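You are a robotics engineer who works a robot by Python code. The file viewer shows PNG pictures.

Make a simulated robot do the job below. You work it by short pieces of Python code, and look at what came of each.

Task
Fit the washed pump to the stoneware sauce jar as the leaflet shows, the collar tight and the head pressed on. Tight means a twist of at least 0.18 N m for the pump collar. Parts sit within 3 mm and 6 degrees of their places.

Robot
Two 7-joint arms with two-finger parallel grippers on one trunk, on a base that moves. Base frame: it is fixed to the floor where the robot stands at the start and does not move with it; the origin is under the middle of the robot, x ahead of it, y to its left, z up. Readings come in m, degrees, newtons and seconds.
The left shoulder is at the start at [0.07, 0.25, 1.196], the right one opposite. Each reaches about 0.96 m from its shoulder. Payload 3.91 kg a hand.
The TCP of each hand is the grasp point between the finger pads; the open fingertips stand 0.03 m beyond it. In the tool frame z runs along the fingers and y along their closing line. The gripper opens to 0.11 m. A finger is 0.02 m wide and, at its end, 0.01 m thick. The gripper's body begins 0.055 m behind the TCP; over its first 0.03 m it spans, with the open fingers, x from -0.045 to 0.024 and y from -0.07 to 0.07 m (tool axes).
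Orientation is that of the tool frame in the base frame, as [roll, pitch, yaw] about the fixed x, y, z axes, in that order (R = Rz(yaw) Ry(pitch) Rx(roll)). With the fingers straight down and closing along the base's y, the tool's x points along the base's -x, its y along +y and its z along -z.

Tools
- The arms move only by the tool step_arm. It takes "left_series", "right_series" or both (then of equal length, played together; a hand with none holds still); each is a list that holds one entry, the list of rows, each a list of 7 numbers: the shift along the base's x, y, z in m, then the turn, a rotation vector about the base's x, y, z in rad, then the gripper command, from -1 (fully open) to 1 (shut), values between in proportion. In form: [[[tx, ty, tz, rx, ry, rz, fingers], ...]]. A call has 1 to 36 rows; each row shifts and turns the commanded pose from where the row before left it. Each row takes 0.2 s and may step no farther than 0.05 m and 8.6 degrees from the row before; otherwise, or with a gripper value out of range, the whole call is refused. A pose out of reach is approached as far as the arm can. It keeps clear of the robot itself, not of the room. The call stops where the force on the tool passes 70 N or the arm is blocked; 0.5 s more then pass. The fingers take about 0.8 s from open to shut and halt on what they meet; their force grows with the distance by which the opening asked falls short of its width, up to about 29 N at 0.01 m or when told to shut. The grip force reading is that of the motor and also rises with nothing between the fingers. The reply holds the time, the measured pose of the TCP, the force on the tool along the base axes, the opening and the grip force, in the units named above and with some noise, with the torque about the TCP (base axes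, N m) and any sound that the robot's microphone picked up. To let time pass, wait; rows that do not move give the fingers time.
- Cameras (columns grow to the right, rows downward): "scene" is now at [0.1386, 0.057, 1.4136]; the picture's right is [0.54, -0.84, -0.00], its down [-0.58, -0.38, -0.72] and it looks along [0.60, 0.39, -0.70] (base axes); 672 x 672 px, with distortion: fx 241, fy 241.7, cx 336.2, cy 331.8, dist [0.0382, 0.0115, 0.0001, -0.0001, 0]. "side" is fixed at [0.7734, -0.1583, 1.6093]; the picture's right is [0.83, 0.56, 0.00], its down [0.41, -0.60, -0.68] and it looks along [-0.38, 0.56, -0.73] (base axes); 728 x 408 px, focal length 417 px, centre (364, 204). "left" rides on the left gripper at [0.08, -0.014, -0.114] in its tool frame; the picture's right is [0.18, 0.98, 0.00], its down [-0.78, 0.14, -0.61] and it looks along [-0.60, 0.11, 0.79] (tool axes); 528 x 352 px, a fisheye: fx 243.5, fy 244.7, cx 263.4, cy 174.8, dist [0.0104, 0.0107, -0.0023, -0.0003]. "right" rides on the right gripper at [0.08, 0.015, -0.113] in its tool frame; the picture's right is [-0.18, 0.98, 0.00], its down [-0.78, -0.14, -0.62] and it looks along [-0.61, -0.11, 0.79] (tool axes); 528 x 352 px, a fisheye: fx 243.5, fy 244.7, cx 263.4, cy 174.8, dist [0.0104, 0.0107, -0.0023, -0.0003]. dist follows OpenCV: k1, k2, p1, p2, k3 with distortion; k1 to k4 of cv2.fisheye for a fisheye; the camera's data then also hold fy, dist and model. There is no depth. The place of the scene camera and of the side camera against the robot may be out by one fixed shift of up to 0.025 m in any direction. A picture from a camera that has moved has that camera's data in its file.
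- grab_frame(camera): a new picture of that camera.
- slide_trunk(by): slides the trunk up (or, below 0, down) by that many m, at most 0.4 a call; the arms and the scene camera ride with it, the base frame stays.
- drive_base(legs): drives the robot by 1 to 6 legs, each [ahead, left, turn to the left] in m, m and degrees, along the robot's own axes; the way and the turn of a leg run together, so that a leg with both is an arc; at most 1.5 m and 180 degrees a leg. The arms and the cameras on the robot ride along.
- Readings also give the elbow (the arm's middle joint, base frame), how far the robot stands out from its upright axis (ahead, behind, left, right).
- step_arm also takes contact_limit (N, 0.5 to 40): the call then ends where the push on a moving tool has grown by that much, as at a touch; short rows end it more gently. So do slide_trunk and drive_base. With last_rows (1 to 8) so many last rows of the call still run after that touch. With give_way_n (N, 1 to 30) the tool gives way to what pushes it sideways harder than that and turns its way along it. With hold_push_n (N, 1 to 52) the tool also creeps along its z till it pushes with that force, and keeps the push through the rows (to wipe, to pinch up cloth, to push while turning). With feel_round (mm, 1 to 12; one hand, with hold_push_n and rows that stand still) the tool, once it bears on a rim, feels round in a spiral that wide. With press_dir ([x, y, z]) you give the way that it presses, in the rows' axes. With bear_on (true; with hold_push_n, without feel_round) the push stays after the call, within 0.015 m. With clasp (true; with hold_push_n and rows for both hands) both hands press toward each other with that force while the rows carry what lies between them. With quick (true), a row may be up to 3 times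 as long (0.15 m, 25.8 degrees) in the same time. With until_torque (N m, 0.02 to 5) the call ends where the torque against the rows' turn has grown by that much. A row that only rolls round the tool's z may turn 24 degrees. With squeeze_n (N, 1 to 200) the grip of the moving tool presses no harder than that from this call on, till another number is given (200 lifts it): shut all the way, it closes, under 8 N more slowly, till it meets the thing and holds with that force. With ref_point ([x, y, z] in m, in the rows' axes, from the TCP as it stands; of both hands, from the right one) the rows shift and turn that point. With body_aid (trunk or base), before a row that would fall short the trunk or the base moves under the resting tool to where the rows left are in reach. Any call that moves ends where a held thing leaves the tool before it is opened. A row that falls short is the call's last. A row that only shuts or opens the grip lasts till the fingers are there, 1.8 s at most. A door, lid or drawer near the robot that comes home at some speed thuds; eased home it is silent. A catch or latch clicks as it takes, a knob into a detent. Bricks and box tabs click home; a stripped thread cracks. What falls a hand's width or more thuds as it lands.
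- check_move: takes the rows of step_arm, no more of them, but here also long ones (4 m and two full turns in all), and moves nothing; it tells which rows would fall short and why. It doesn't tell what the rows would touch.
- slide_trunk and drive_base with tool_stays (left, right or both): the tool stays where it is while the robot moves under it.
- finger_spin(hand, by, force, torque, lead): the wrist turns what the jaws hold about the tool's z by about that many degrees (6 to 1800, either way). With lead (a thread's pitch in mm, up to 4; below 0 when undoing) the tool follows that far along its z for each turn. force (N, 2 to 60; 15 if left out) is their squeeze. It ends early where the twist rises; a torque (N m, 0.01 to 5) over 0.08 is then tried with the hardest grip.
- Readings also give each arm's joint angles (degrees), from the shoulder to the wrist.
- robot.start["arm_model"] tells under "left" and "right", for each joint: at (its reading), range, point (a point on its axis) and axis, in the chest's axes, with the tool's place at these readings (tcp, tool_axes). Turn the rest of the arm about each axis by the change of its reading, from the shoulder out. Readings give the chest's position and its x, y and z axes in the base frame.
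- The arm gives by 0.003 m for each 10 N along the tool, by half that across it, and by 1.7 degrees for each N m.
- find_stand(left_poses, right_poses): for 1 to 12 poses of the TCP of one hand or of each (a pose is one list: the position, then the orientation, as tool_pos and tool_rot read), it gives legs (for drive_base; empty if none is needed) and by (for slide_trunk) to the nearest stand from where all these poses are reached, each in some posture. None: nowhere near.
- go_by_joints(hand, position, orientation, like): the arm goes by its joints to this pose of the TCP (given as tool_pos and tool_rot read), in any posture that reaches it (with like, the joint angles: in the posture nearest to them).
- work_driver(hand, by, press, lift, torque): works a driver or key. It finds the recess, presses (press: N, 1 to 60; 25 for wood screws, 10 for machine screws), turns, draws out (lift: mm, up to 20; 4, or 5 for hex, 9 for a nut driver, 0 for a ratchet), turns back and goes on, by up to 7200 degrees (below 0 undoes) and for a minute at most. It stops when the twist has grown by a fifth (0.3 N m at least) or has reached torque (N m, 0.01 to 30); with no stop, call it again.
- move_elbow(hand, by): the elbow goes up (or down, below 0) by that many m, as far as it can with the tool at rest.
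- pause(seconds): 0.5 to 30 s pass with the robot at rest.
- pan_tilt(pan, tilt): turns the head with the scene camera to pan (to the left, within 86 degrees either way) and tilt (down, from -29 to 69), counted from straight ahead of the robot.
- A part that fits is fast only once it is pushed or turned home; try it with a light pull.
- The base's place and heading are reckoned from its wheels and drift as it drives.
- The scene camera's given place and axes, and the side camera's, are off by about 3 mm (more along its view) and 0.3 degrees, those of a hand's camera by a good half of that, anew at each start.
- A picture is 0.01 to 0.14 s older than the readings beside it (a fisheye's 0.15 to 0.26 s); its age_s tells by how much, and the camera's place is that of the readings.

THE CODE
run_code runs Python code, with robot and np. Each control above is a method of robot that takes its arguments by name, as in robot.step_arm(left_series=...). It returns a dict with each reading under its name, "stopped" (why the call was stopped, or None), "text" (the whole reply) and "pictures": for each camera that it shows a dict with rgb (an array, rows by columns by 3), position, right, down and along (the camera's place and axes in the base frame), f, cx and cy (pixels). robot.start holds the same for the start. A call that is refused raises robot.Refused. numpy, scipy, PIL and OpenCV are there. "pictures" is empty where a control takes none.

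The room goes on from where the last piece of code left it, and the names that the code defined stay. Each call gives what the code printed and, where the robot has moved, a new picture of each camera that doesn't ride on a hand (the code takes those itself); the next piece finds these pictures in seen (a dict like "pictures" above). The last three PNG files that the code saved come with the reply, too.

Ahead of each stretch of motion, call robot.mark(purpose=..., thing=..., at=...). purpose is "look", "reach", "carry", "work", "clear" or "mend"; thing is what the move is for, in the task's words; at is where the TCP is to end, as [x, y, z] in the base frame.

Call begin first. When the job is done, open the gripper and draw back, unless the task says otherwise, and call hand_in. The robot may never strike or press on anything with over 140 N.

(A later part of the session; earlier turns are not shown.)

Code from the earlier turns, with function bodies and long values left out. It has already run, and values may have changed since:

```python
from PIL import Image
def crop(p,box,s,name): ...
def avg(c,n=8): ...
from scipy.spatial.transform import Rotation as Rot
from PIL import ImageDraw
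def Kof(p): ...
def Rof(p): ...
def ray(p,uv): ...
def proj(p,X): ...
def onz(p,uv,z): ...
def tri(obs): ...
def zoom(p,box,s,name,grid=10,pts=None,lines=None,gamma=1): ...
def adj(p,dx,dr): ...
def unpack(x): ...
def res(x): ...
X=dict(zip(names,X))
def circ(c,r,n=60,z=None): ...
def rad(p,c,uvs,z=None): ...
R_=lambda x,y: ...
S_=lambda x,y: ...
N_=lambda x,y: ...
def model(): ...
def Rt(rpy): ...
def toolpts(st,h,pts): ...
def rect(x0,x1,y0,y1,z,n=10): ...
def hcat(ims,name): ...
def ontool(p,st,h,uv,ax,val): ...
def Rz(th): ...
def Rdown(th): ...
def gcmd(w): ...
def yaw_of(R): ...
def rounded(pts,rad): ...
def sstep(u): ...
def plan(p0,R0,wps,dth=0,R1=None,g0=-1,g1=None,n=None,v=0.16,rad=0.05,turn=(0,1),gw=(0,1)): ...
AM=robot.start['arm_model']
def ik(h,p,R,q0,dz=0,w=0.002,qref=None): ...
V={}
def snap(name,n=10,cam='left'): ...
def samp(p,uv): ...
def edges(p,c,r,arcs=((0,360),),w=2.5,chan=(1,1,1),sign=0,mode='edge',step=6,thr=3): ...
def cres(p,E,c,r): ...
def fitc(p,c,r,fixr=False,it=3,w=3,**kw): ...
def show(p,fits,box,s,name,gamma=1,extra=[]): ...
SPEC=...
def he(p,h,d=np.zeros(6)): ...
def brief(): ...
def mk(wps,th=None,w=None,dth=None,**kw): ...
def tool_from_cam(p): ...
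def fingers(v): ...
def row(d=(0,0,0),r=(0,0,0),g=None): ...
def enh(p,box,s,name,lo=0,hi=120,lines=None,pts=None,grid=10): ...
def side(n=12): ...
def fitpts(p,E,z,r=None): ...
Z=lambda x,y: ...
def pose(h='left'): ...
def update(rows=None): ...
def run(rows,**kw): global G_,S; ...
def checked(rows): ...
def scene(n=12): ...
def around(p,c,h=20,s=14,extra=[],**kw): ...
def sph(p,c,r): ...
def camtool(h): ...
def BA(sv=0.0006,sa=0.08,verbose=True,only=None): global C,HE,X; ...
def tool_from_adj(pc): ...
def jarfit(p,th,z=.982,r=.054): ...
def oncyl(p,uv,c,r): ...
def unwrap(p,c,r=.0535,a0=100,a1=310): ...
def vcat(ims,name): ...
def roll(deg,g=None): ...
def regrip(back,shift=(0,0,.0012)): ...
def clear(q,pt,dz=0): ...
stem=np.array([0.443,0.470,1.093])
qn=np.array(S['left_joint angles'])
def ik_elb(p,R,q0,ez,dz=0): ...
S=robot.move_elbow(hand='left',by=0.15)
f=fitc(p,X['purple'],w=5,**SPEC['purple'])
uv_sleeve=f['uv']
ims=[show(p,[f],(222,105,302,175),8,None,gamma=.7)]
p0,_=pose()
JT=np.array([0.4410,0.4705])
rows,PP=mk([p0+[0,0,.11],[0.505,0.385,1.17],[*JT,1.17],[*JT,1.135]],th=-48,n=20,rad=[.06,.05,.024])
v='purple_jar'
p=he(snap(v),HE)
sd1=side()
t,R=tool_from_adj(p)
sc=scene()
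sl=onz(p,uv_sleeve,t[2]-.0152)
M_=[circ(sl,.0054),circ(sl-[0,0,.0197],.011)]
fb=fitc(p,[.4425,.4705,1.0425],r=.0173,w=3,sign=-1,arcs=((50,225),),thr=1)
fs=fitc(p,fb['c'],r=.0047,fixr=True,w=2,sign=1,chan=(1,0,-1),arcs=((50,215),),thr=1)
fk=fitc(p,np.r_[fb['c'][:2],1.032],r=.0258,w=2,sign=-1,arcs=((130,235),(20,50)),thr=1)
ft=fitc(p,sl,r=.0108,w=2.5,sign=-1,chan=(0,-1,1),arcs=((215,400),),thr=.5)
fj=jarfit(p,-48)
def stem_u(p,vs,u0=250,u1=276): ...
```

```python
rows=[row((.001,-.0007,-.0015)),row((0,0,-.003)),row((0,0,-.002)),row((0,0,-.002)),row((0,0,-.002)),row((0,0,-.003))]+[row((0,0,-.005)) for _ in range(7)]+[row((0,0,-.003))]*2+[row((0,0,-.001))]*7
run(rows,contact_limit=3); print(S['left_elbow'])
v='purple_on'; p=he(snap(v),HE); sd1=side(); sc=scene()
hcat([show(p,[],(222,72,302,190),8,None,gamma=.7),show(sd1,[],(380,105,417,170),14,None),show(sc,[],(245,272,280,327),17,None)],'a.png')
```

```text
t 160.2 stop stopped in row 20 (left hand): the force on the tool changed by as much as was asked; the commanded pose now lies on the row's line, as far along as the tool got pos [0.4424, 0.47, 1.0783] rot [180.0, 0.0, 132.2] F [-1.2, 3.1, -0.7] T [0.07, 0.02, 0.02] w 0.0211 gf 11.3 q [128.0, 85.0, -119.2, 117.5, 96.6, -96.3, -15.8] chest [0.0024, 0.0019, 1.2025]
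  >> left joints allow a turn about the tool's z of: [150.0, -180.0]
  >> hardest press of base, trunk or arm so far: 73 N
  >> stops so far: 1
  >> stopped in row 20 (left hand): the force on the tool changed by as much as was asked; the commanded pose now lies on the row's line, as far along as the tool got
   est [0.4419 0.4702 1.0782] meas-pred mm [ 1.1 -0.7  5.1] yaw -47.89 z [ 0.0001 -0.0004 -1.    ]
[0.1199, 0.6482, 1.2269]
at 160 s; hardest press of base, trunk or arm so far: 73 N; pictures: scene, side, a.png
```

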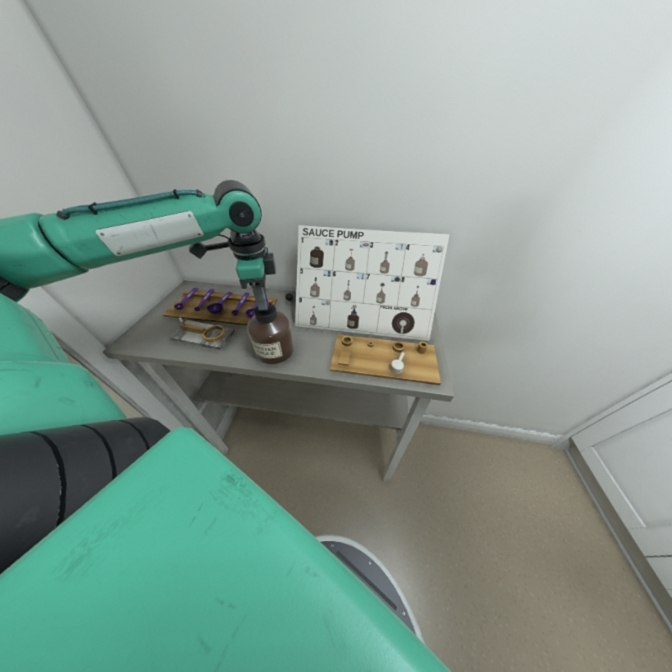

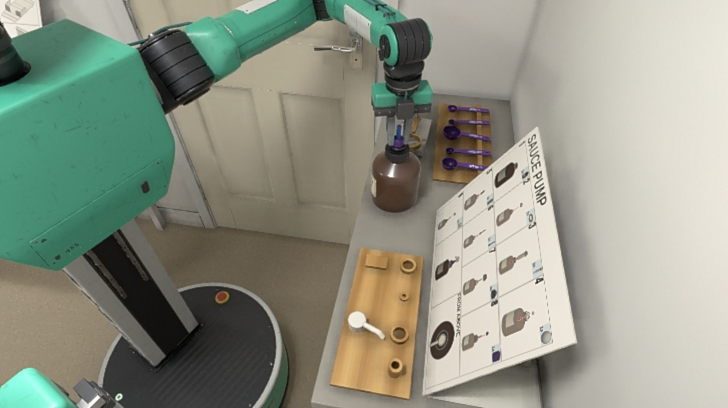

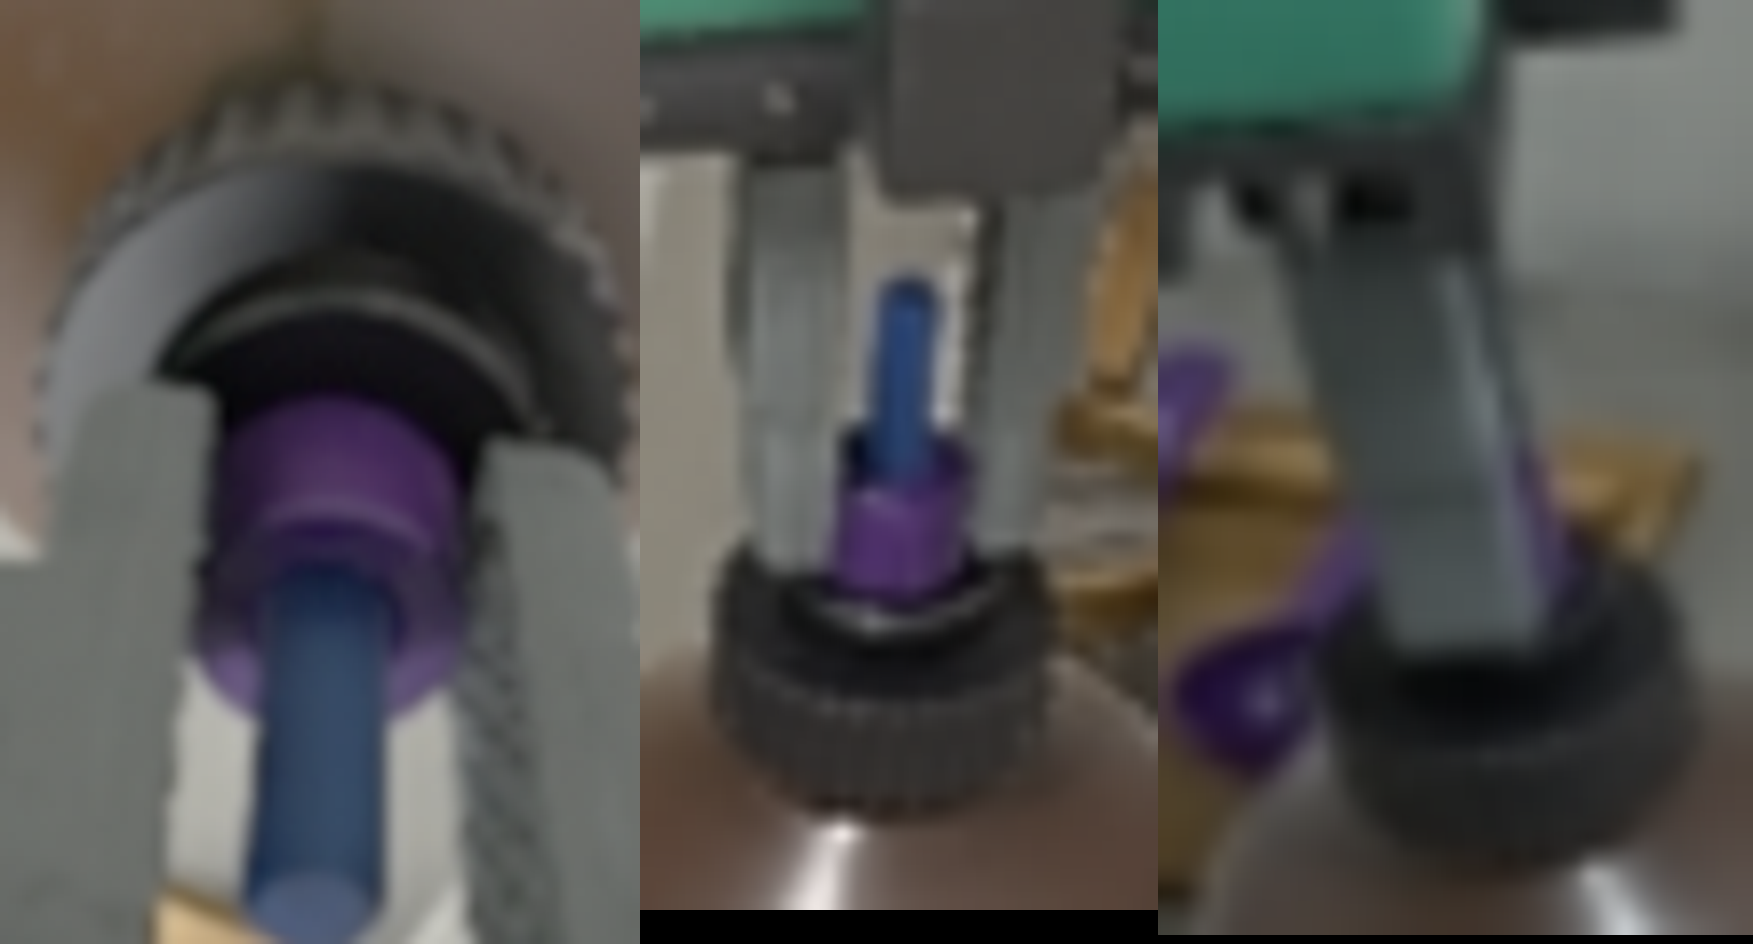

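```python
g=gcmd(.040)
robot.mark(purpose='clear',thing='purple stroke sleeve',at=[0.442,0.470,1.14])
run([row((0,.0004,0),g=gcmd(.026)),row(g=g),row(g=g)])
v='purple_rel'; p=he(snap(v),HE); sd1=side(); sc=scene()
hcat([show(p,[],(217,72,307,195),7,None,gamma=.7),show(sd1,[],(380,105,417,170),14,None),show(sc,[],(245,272,280,327),16,None)],'a.png')
def swivel(q):
    pts,_=fk('left',np.array(q)); s,e,w=pts[1],pts[3],pts[5]; u=(w-s)/np.linalg.norm(w-s); d=(e-s)-((e-s)@u)*u
    h=np.cross([0,0,1],u); h/=np.linalg.norm(h); up=np.cross(u,h); return round(np.degrees(np.arctan2(d@up,d@h)),1),e.round(3)
for nm,q in [('ring',[90.6,25.8,-103.3,94,89.5,-76.9,52.4]),('jar',[104.3,86.4,-96.7,118.4,94.4,-96.2,16.4]),('barrel',[97.5,26.1,-95.1,83,96.7,-88.8,40.6]),('jar',[100.6,86.4,-91.8,118.5,94.6,-97.3,16.1]),('ball',[86.8,45.8,-96.3,98.3,86.2,-81.6,1.2]),('jar',[96.4,85.2,-82.1,117,97,-102.3,-19.5]),('collar',[82,47,-92.8,109.2,81.7,-83.9,107.8]),('jar',[51.4,85.1,-43.9,118.4,90.5,-97.9,-132.2]),('hit',[75.1,49.4,-75.6,100.2,80,-93.4,1.3]),('sleeve',[104.6,44.6,-123.5,99,97.1,-65.5,1.9]),('now',S['left_joint angles'])]: print(nm,swivel(q))
for ez in (1.17,1.2,1.22,1.25):
    q,e=ik_elb(np.r_[X['head'][:2],.926],Rdown(20),qn,ez); print(ez,swivel(q),np.round(clear(q,stem),3))
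def topview(p,c,z,h=.07,res=.0002):
    a=np.arange(-h,h,res); Xg,Yg=np.meshgrid(c[0]+a,c[1]-a)
    return Image.fromarray(samp(p,proj(p,np.c_[Xg.ravel(),Yg.ravel(),np.full(Xg.size,z)]).reshape(*Xg.shape,2)).clip(0,255).astype(np.uint8))
ims=[]
for vv in ['ring_hi','piston_lo','collar_lo']:
    im=topview(C[vv],X['head'],.9065,h=.06); d=ImageDraw.Draw(im)
    for a in (10,15,20): d.line([300,300,300+300*np.cos(np.radians(a)),300-300*np.sin(np.radians(a))],fill=(255,0,0))
    d.line([300,300,600,300],fill=(0,255,0)); d.ellipse([220,220,380,380],outline=(0,255,0)); ims.append(im)
hcat(ims,'b.png')
jn=np.array([0.4430,0.4705,1.0])
vcat([unwrap(q,c) for q,c in [(C['scene0'],X['jar']),(sc,jn),(C['side0'],X['jar']),(sd1,jn)]],'c.png')
```

```text
t 161.1 stop None pos [0.4439, 0.4712, 1.0775] rot [-179.9, -0.1, 131.7] F [-1.1, 0.4, -0.3] T [-0.02, 0.01, -0.02] w 0.0403 gf 0.1 q [127.9, 85.0, -119.1, 117.4, 96.7, -96.2, -16.5] chest [0.0037, 0.0014, 1.2028]
  >> left joints allow a turn about the tool's z of: [150.0, -180.0]
  >> hardest press of base, trunk or arm so far: 73 N
  >> stops so far: 1
   est [0.4426 0.4707 1.0781] meas-pred mm [ 1.8  0.2 -0.2] yaw -48.13 z [-0.0016 -0.0002 -1.    ]
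Traceback (most recent call last):
  File "code76", line 10, in <module>
    for nm,q in [('ring',[90.6,25.8,-103.3,94,89.5,-76.9,52.4]),('jar',[104.3,86.4,-96.7,118.4,94.4,-96.2,16.4]),('barrel',[97.5,26.1,-95.1,83,96.7,-88.8,40.6]),('jar',[100.6,86.4,-91.8,118.5,94.6,-97.3,16.1]),('ball',[86.8,45.8,-96.3,98.3,86.2,-81.6,1.2]),('jar',[96.4,85.2,-82.1,117,97,-102.3,-19.5]),('collar',[82,47,-92.8,109.2,81.7,-83.9,107.8]),('jar',[51.4,85.1,-43.9,118.4,90.5,-97.9,-132.2]),('hit',[75.1,49.4,-75.6,100.2,80,-93.4,1.3]),('sleeve',[104.6,44.6,-123.5,99,97.1,-65.5,1.9]),('now',S['left_joint angles'])]: print(nm,swivel(q))
                                                                                                                                                                                                                                                                                                                                                                                                                                                                                                                                                         ~~~~~~^^^
  File "code76", line 8, in swivel
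    pts,_=fk('left',np.array(q)); s,e,w=pts[1],pts[3],pts[5]; u=(w-s)/np.linalg.norm(w-s); d=(e-s)-((e-s)@u)*u
          ~~^^^^^^^^^^^^^^^^^^^^
TypeError: 'dict' object is not callable
at 161 s; hardest press of base, trunk or arm so far: 73 N; pictures: scene, side, a.png
```

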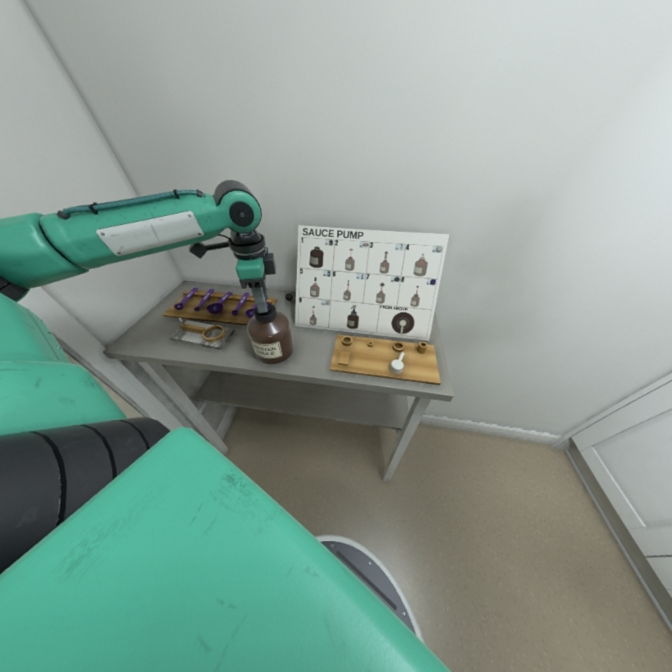

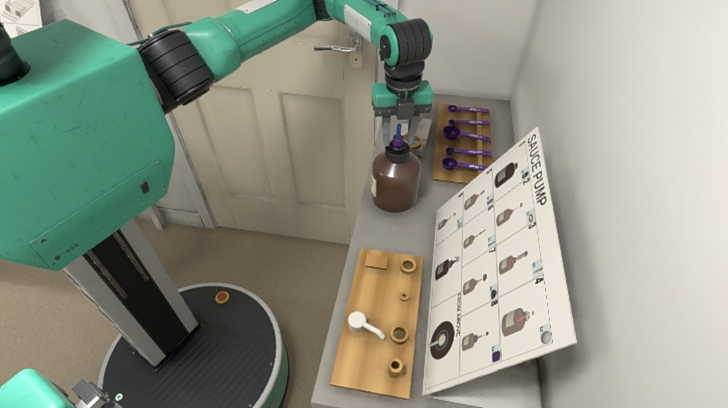

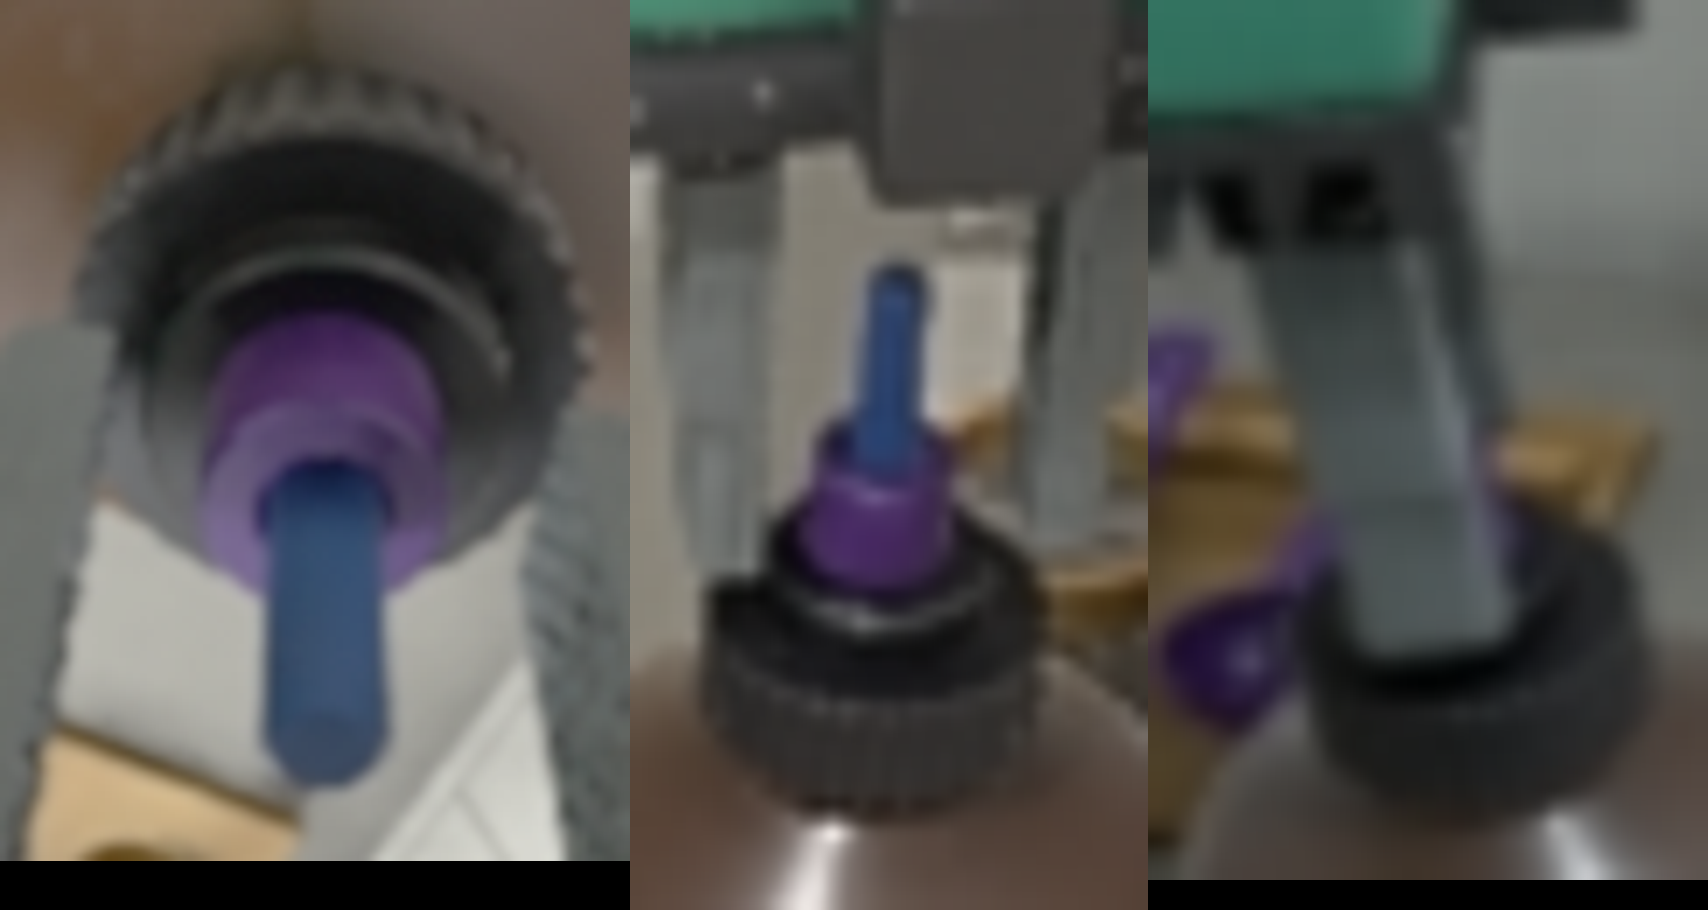

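```python
def fk(h,q,Sx=None,dz=0):
    Sx=Sx or S; m=AM[h]; R=np.eye(3); t=np.zeros(3); pts=[]
    for i in range(7):
        a=np.array(m['axis'][i]); a=a/np.linalg.norm(a); p=np.array(m['point'][i])
        pts.append(R@p+t)
        Ri=Rot.from_rotvec(a*np.radians(q[i]-m['at'][i])).as_matrix()
        t=R@(p-Ri@p)+t; R=R@Ri
    pts.append(R@np.array(m['tcp'])+t)
    Rc=np.array(Sx['chest axes']).T; pc=np.array(Sx['chest position'])+[0,0,dz]
    return np.array(pts)@Rc.T+pc, Rc@R@np.array(m['tool_axes']).T
for nm,q in [('ring',[90.6,25.8,-103.3,94,89.5,-76.9,52.4]),('jar',[104.3,86.4,-96.7,118.4,94.4,-96.2,16.4]),('barrel',[97.5,26.1,-95.1,83,96.7,-88.8,40.6]),('jar',[100.6,86.4,-91.8,118.5,94.6,-97.3,16.1]),('ball',[86.8,45.8,-96.3,98.3,86.2,-81.6,1.2]),('jar',[96.4,85.2,-82.1,117,97,-102.3,-19.5]),('collar',[82,47,-92.8,109.2,81.7,-83.9,107.8]),('jar',[51.4,85.1,-43.9,118.4,90.5,-97.9,-132.2]),('hit',[75.1,49.4,-75.6,100.2,80,-93.4,1.3]),('sleeve',[104.6,44.6,-123.5,99,97.1,-65.5,1.9]),('now',S['left_joint angles'])]: print(nm,swivel(q))
for ez in (1.17,1.2,1.22,1.25):
    q,e=ik_elb(np.r_[X['head'][:2],.926],Rdown(20),qn,ez); print(ez,swivel(q),np.round(clear(q,stem),3))
def topview(p,c,z,h=.07,res=.0002):
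    a=np.arange(-h,h,res); Xg,Yg=np.meshgrid(c[0]+a,c[1]-a)
    return Image.fromarray(samp(p,proj(p,np.c_[Xg.ravel(),Yg.ravel(),np.full(Xg.size,z)]).reshape(*Xg.shape,2)).clip(0,255).astype(np.uint8))
ims=[]
for vv in ['ring_hi','piston_lo','collar_lo']:
    im=topview(C[vv],X['head'],.9065,h=.06); d=ImageDraw.Draw(im)
    for a in (-10,-5,5,10): d.line([300,300,300+300*np.cos(np.radians(a)),300-300*np.sin(np.radians(a))],fill=(255,0,0))
    d.line([300,300,600,300],fill=(0,255,0)); d.ellipse([220,220,380,380],outline=(0,255,0)); ims.append(im)
hcat(ims,'b.png')
jn=np.array([0.4430,0.4705,1.0])
vcat([unwrap(q,c) for q,c in [(C['scene0'],X['jar']),(sc,jn),(C['side0'],X['jar']),(sd1,jn)]],'c.png')
```

```text
ring (np.float64(9.8), array([0.439, 0.406, 1.203]))
jar (np.float64(-3.5), array([0.114, 0.647, 1.213]))
barrel (np.float64(5.7), array([0.435, 0.407, 1.25 ]))
jar (np.float64(-4.4), array([0.114, 0.647, 1.211]))
ball (np.float64(4.3), array([0.362, 0.522, 1.185]))
jar (np.float64(-7.8), array([0.123, 0.646, 1.212]))
collar (np.float64(1.1), array([0.354, 0.528, 1.163]))
jar (np.float64(-6.8), array([0.116, 0.647, 1.185]))
hit (np.float64(-9.1), array([0.337, 0.54 , 1.138]))
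sleeve (np.float64(23.6), array([0.36 , 0.518, 1.268]))
now (np.float64(-2.4), array([0.117, 0.646, 1.228]))
1.17 (np.float64(2.9), array([0.401, 0.472, 1.17 ])) [0.074 0.021 0.088]
1.2 (np.float64(8.9), array([0.405, 0.468, 1.2  ])) [0.102 0.028 0.114]
1.22 (np.float64(13.1), array([0.408, 0.464, 1.22 ])) [0.12  0.035 0.132]
1.25 (np.float64(19.4), array([0.411, 0.454, 1.25 ])) [0.149 0.047 0.161]
at 161 s; hardest press of base, trunk or arm so far: 73 N; pictures: b.png, c.png
```

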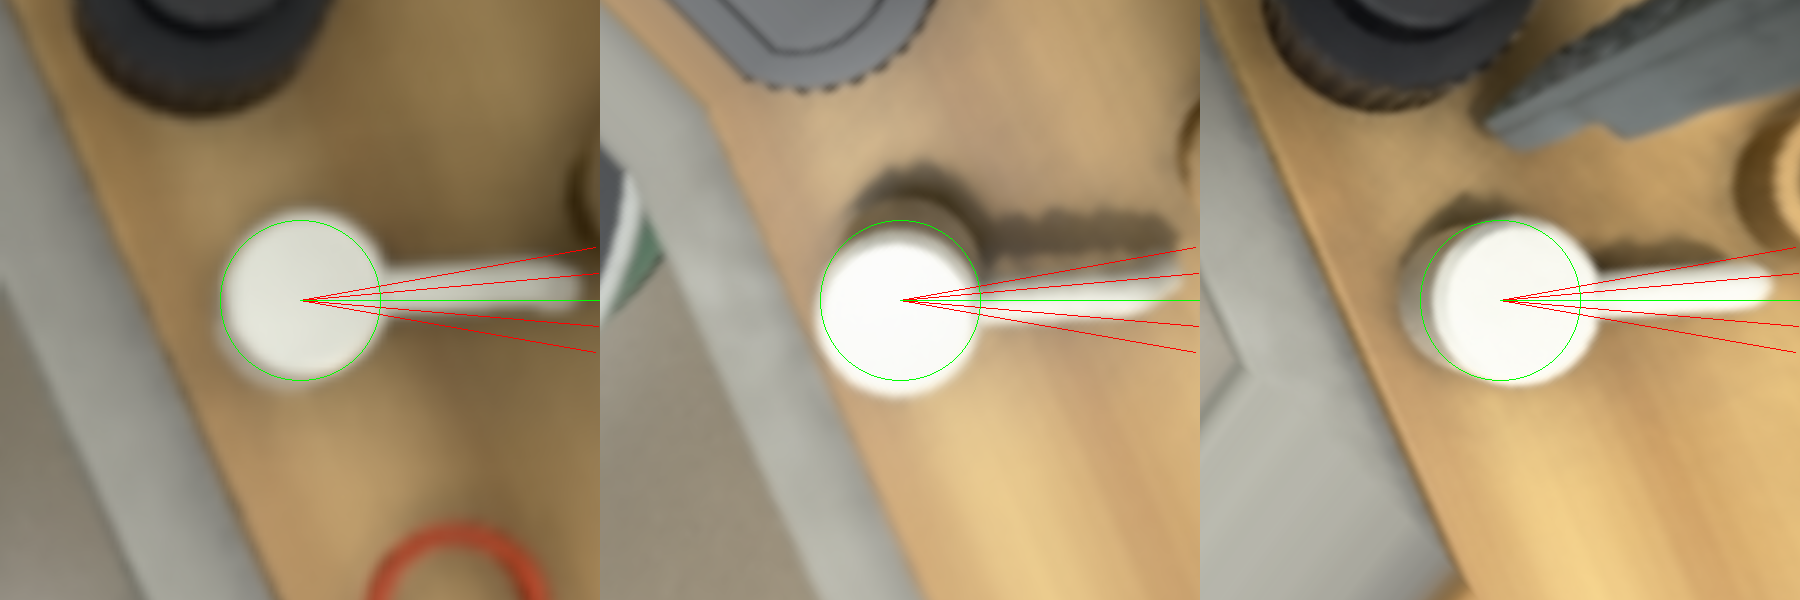

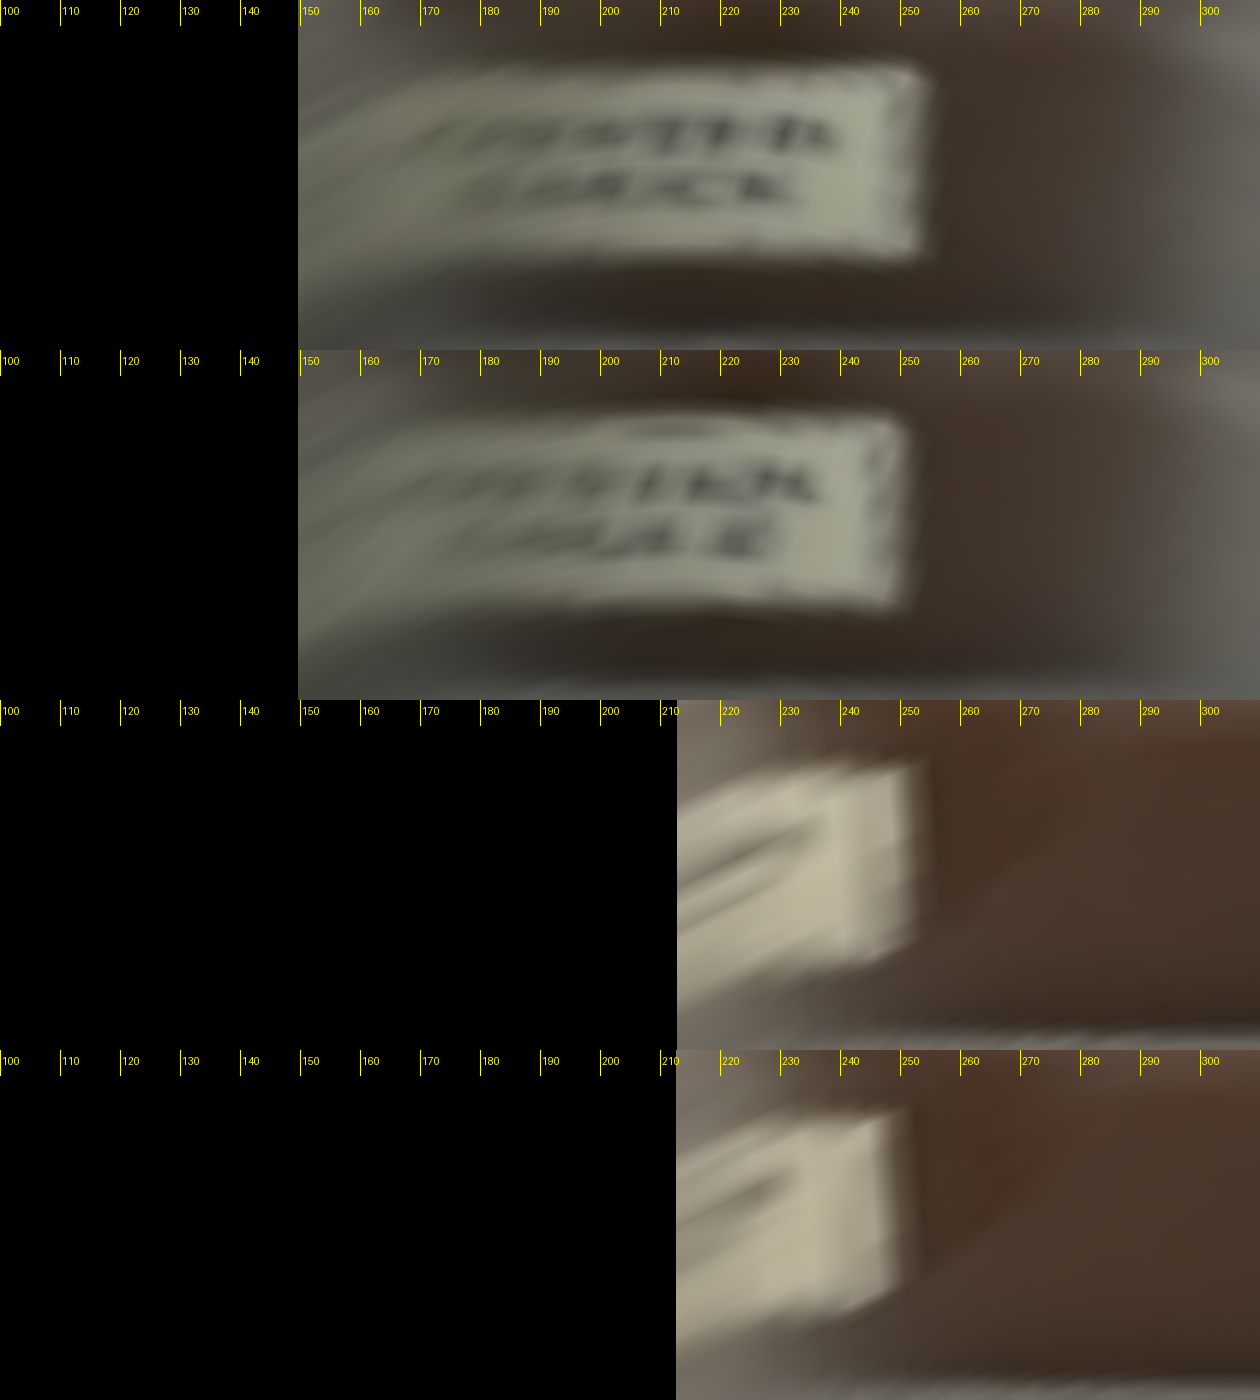

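```python
fs=fitc(p,onz(p,(217+325/7-.5,72+745/7-.5),1.0935),r=.0042,fixr=True,w=2,sign=1,arcs=((250,375),)); print('stem',fs['c'])
p0,_=pose(); b=X['head']; tg=np.array([b[0]+.0005,b[1],0.995])
rows,PP=mk([[p0[0],p0[1],1.155],[0.485,0.36,1.145],[tg[0]-.003,tg[1]+.008,1.06],tg],th=3,w=0.048,n=20,rad=[.026,.06,.05],turn=(.15,.85),gw=(.3,.5)); checked(rows)
robot.mark(purpose='reach',thing='pump head',at=[float(b[0]),float(b[1]),0.925])
run(rows); q=np.array(S['left_joint angles']); print(S['left_elbow'],swivel(q),clear(q,stem))
v='head_hi'; p=he(snap(v),HE); t,R=tool_from_adj(p)
f=fitc(p,X['head'],r=.016,w=4,sign=-1,chan=(0,0,1),arcs=((30,110),(255,335))); print(f['c'],f['r'],f['rms'],(f['c']-t)*1e3)
show(p,[f],(200,60,330,190),7,'a.png')
```

```text
stem [0.4428 0.4715 1.0935]
t 166.2 stop None pos [0.5627, 0.1425, 0.9937] rot [179.9, -0.1, -177.2] F [-0.1, 0.3, -0.4] T [0.0, -0.02, 0.02] w 0.0487 gf 0.0 q [110.4, 32.7, -118.9, 105.2, 102.7, -69.3, 68.6] chest [0.005, -0.0, 1.2022]
  >> left joints allow a turn about the tool's z of: [240.0, -110.0]
  >> hardest press of base, trunk or arm so far: 73 N
  >> stops so far: 1
   est [0.5631 0.1428 0.9943] meas-pred mm [-0.3 -1.1 -0.9] yaw 2.93 z [-0.0007  0.0006 -1.    ]
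[0.3978, 0.451, 1.3144] (np.float64(24.3), array([0.399, 0.449, 1.315])) (np.float64(0.21383368299097902), np.float64(0.06956042897028496), np.float64(0.22690122457594156))
[0.5633 0.1431 0.9128] 0.016028467782338515 0.12069418294192802 [  0.0284   0.7003 -81.7785]
at 166 s; hardest press of base, trunk or arm so far: 73 N; pictures: scene, side, a.png
```

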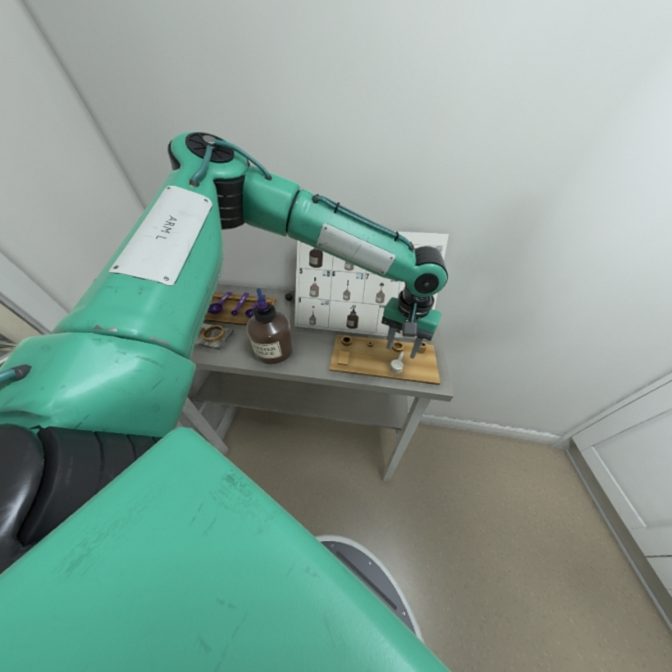

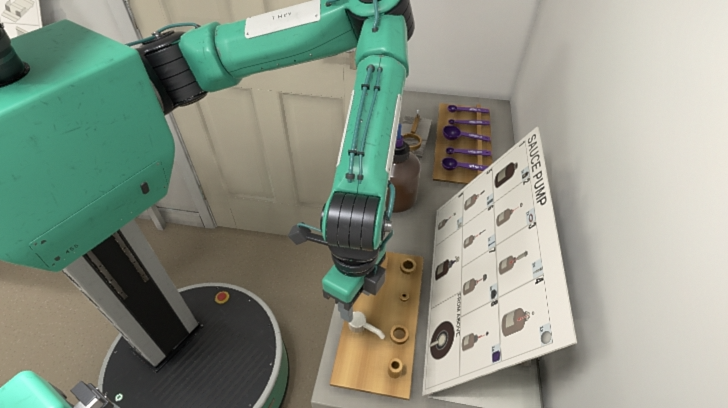

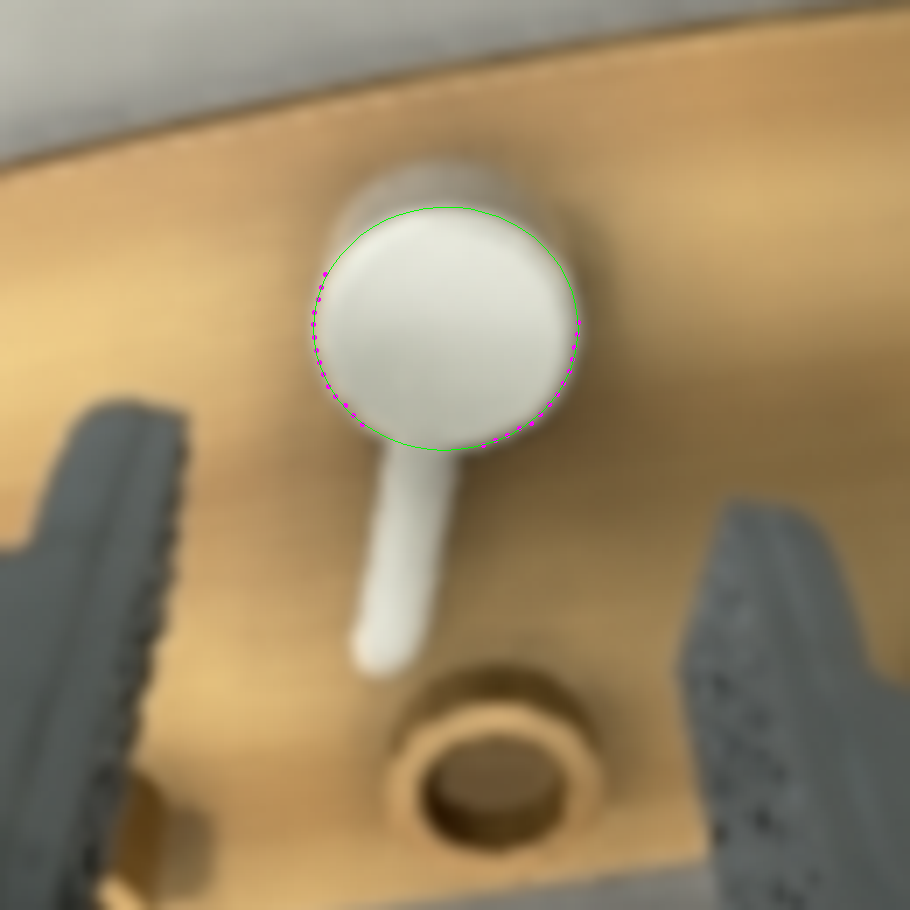

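```python
p0,_=pose(); tg=np.array([p0[0]+.0003,p0[1]+.0008,0.9245])
rows,PP=mk([tg],th=3,w=0.042,n=7); checked(rows)
run(rows); q=np.array(S['left_joint angles']); print(S['left_elbow'],clear(q,stem))
v='head_lo'; p=he(snap(v),HE); t,R=tool_from_adj(p)
HS=dict(r=.016,w=4,sign=-1,chan=(0,0,1))
f=fitc(p,X['head'],arcs=((30,110),(255,335)),**HS); d=f['c']-t; print(f['c'],f['r'],f['rms'],d*1e3)
assert np.abs(d[:2]).max()<.003 and f['rms']<.6
run([row((d[0]*.8,d[1],0),g=gcmd(.037)),row(g=1)],squeeze_n=200)
v='head_held'; p2=he(snap(v),HE); t,R=tool_from_adj(p2)
f2=fitc(p2,X['head'],arcs=((25,65),(300,340)),**HS); print(f2['c'],f2['r'],f2['uv'],R.T@(f2['c']-t)*1e3)
hcat([show(p,[f],(212,95,312,215),8,None),show(p2,[f2],(212,95,312,215),8,None,extra=[circ(f2['c'],.016,z=.8895)])],'a.png')
```

```text
t 167.9 stop None pos [0.5637, 0.1442, 0.9269] rot [-179.9, 0.0, -177.2] F [-0.1, 0.4, 1.2] T [-0.02, -0.03, 0.01] w 0.0425 gf 0.1 q [104.9, 31.2, -122.7, 103.7, 97.4, -62.9, 69.9] chest [0.005, -0.0003, 1.2025]
  >> left joints allow a turn about the tool's z of: [240.0, -110.0]
  >> hardest press of base, trunk or arm so far: 73 N
  >> stops so far: 1
   est [0.5637 0.1438 0.9256] meas-pred mm [0.7 0.4 1.9] yaw 2.91 z [-0.     -0.0017 -1.    ]
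[0.4131, 0.4413, 1.2851] (np.float64(0.1803567485820599), np.float64(0.06349952001050226), np.float64(0.19480144174315234))
[0.5631 0.1423 0.9128] 0.01601449699821488 0.21214138050535203 [ -1.2882  -1.3903 -13.1359]
t 168.6 stop None pos [0.5628, 0.143, 0.9272] rot [-179.9, 0.2, -177.2] F [-0.2, 0.1, 2.1] T [-0.02, -0.01, -0.01] w 0.0311 gf 28.4 q [105.0, 31.1, -122.8, 104.0, 97.0, -62.9, 70.5] chest [0.0049, -0.0002, 1.2025]
  >> left joints allow a turn about the tool's z of: [240.0, -110.0]
  >> hardest press of base, trunk or arm so far: 73 N
  >> stops so far: 1
   est [0.5626 0.1427 0.9257] meas-pred mm [-0.2  0.9  0.3] yaw 2.89 z [ 0.0011 -0.0017 -1.    ]
[0.5606 0.1432 0.9128] 0.01666561331111263 [262.8207 148.9571] [ 1.7153 -0.178  11.6602]
at 169 s; hardest press of base, trunk or arm so far: 73 N; pictures: scene, side, a.png
```

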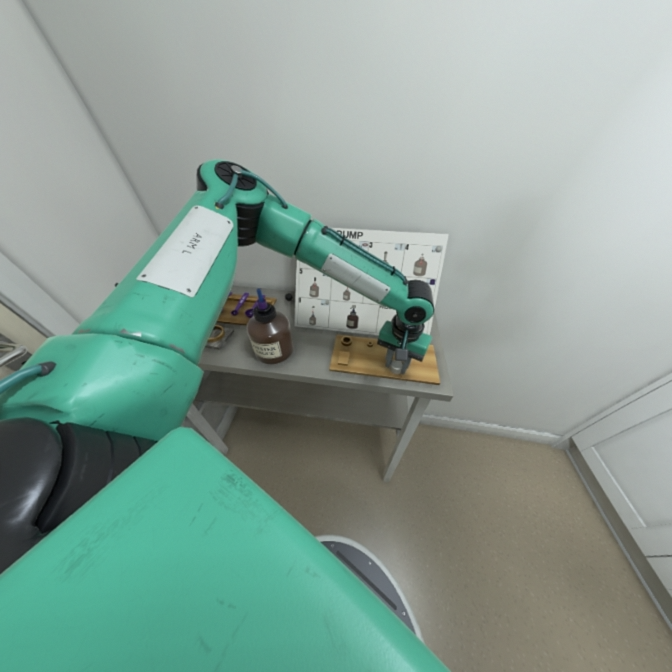

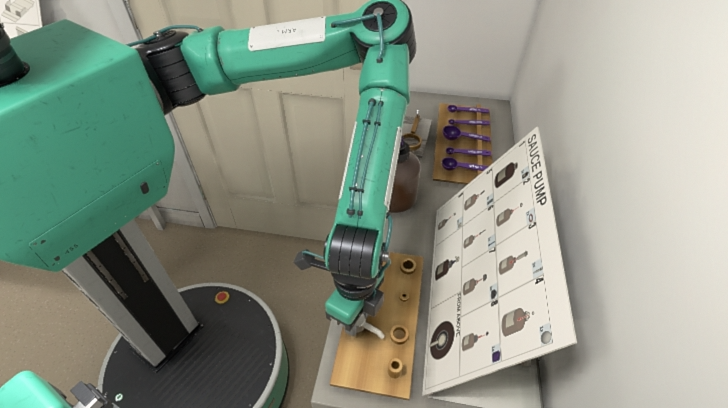

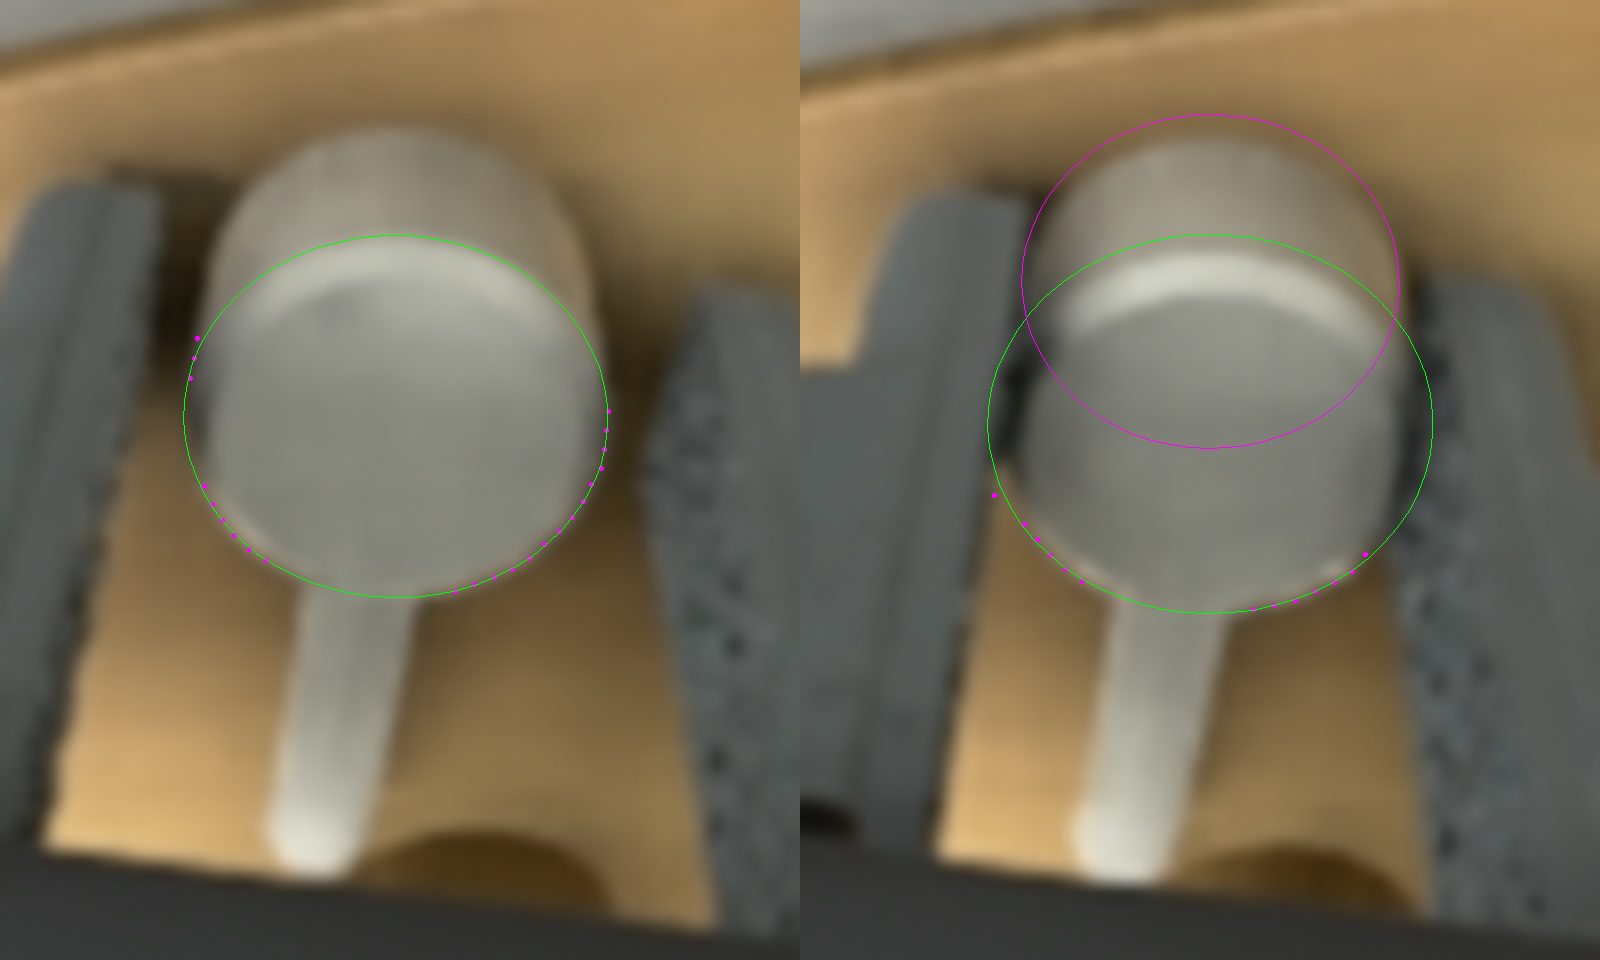

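```python
ct=camtool(HE); a=onz(ct,(257.5,171.4),.018); b=onz(ct,(252.4,197),.018); c=onz(ct,(262.8,149.8),.0127); print(a,b,c,np.degrees(np.arctan2((b-c)[1],-(b-c)[0])))
p0,_=pose(); JT=np.array([0.4424,0.4706])
rows,PP=mk([p0+[0,0,.10],[0.485,0.355,1.17],[*JT,1.17],[*JT,1.136]],th=-157.5,n=33,rad=[.07,.06,.024],turn=(.05,.94)); checked(rows)
robot.mark(purpose='carry',thing='pump head onto the stem',at=[*map(float,JT),1.115])
run(rows); print(S['left_elbow'])
v='head_jar'; p=he(snap(v),HE); sd1=side(); t,R=tool_from_adj(p); sc=scene()
hd=onz(p,(262.8,149.8),t[2]-.0127); print(t,hd)
M_=[circ(hd,.016),circ(hd-[0,0,.023],.016)]
hcat([show(p,[],(222,62,302,180),8,None,extra=M_,gamma=.7),show(sd1,[],(370,95,420,165),13,None),show(sc,[],(238,268,280,327),14,None)],'a.png')
```

```text
[-0.0202  0.0001  0.018 ] [-0.0441  0.0002  0.018 ] [0.0005 0.     0.0127] 0.18948455941815562
t 176.4 stop None pos [0.4426, 0.4709, 1.1362] rot [179.9, -0.1, 22.9] F [-0.3, -0.4, 0.1] T [0.06, 0.02, -0.03] w 0.0311 gf 29.0 q [121.0, 83.9, -103.2, 115.3, 100.5, -104.3, -124.7] chest [0.0038, 0.0008, 1.2038]
  >> left joints allow a turn about the tool's z of: [40.0, -290.0]
  >> hardest press of base, trunk or arm so far: 73 N
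  >> stops so far: 1
   est [0.4423 0.4713 1.1363] meas-pred mm [-0.1  0.9  0.4] yaw -157.32 z [ 0.001  -0.0005 -1.    ]
[0.1219, 0.6483, 1.2286]
[0.442  0.4721 1.1366] [0.4424 0.4722 1.1239]
at 176 s; hardest press of base, trunk or arm so far: 73 N; pictures: scene, side, a.png
```

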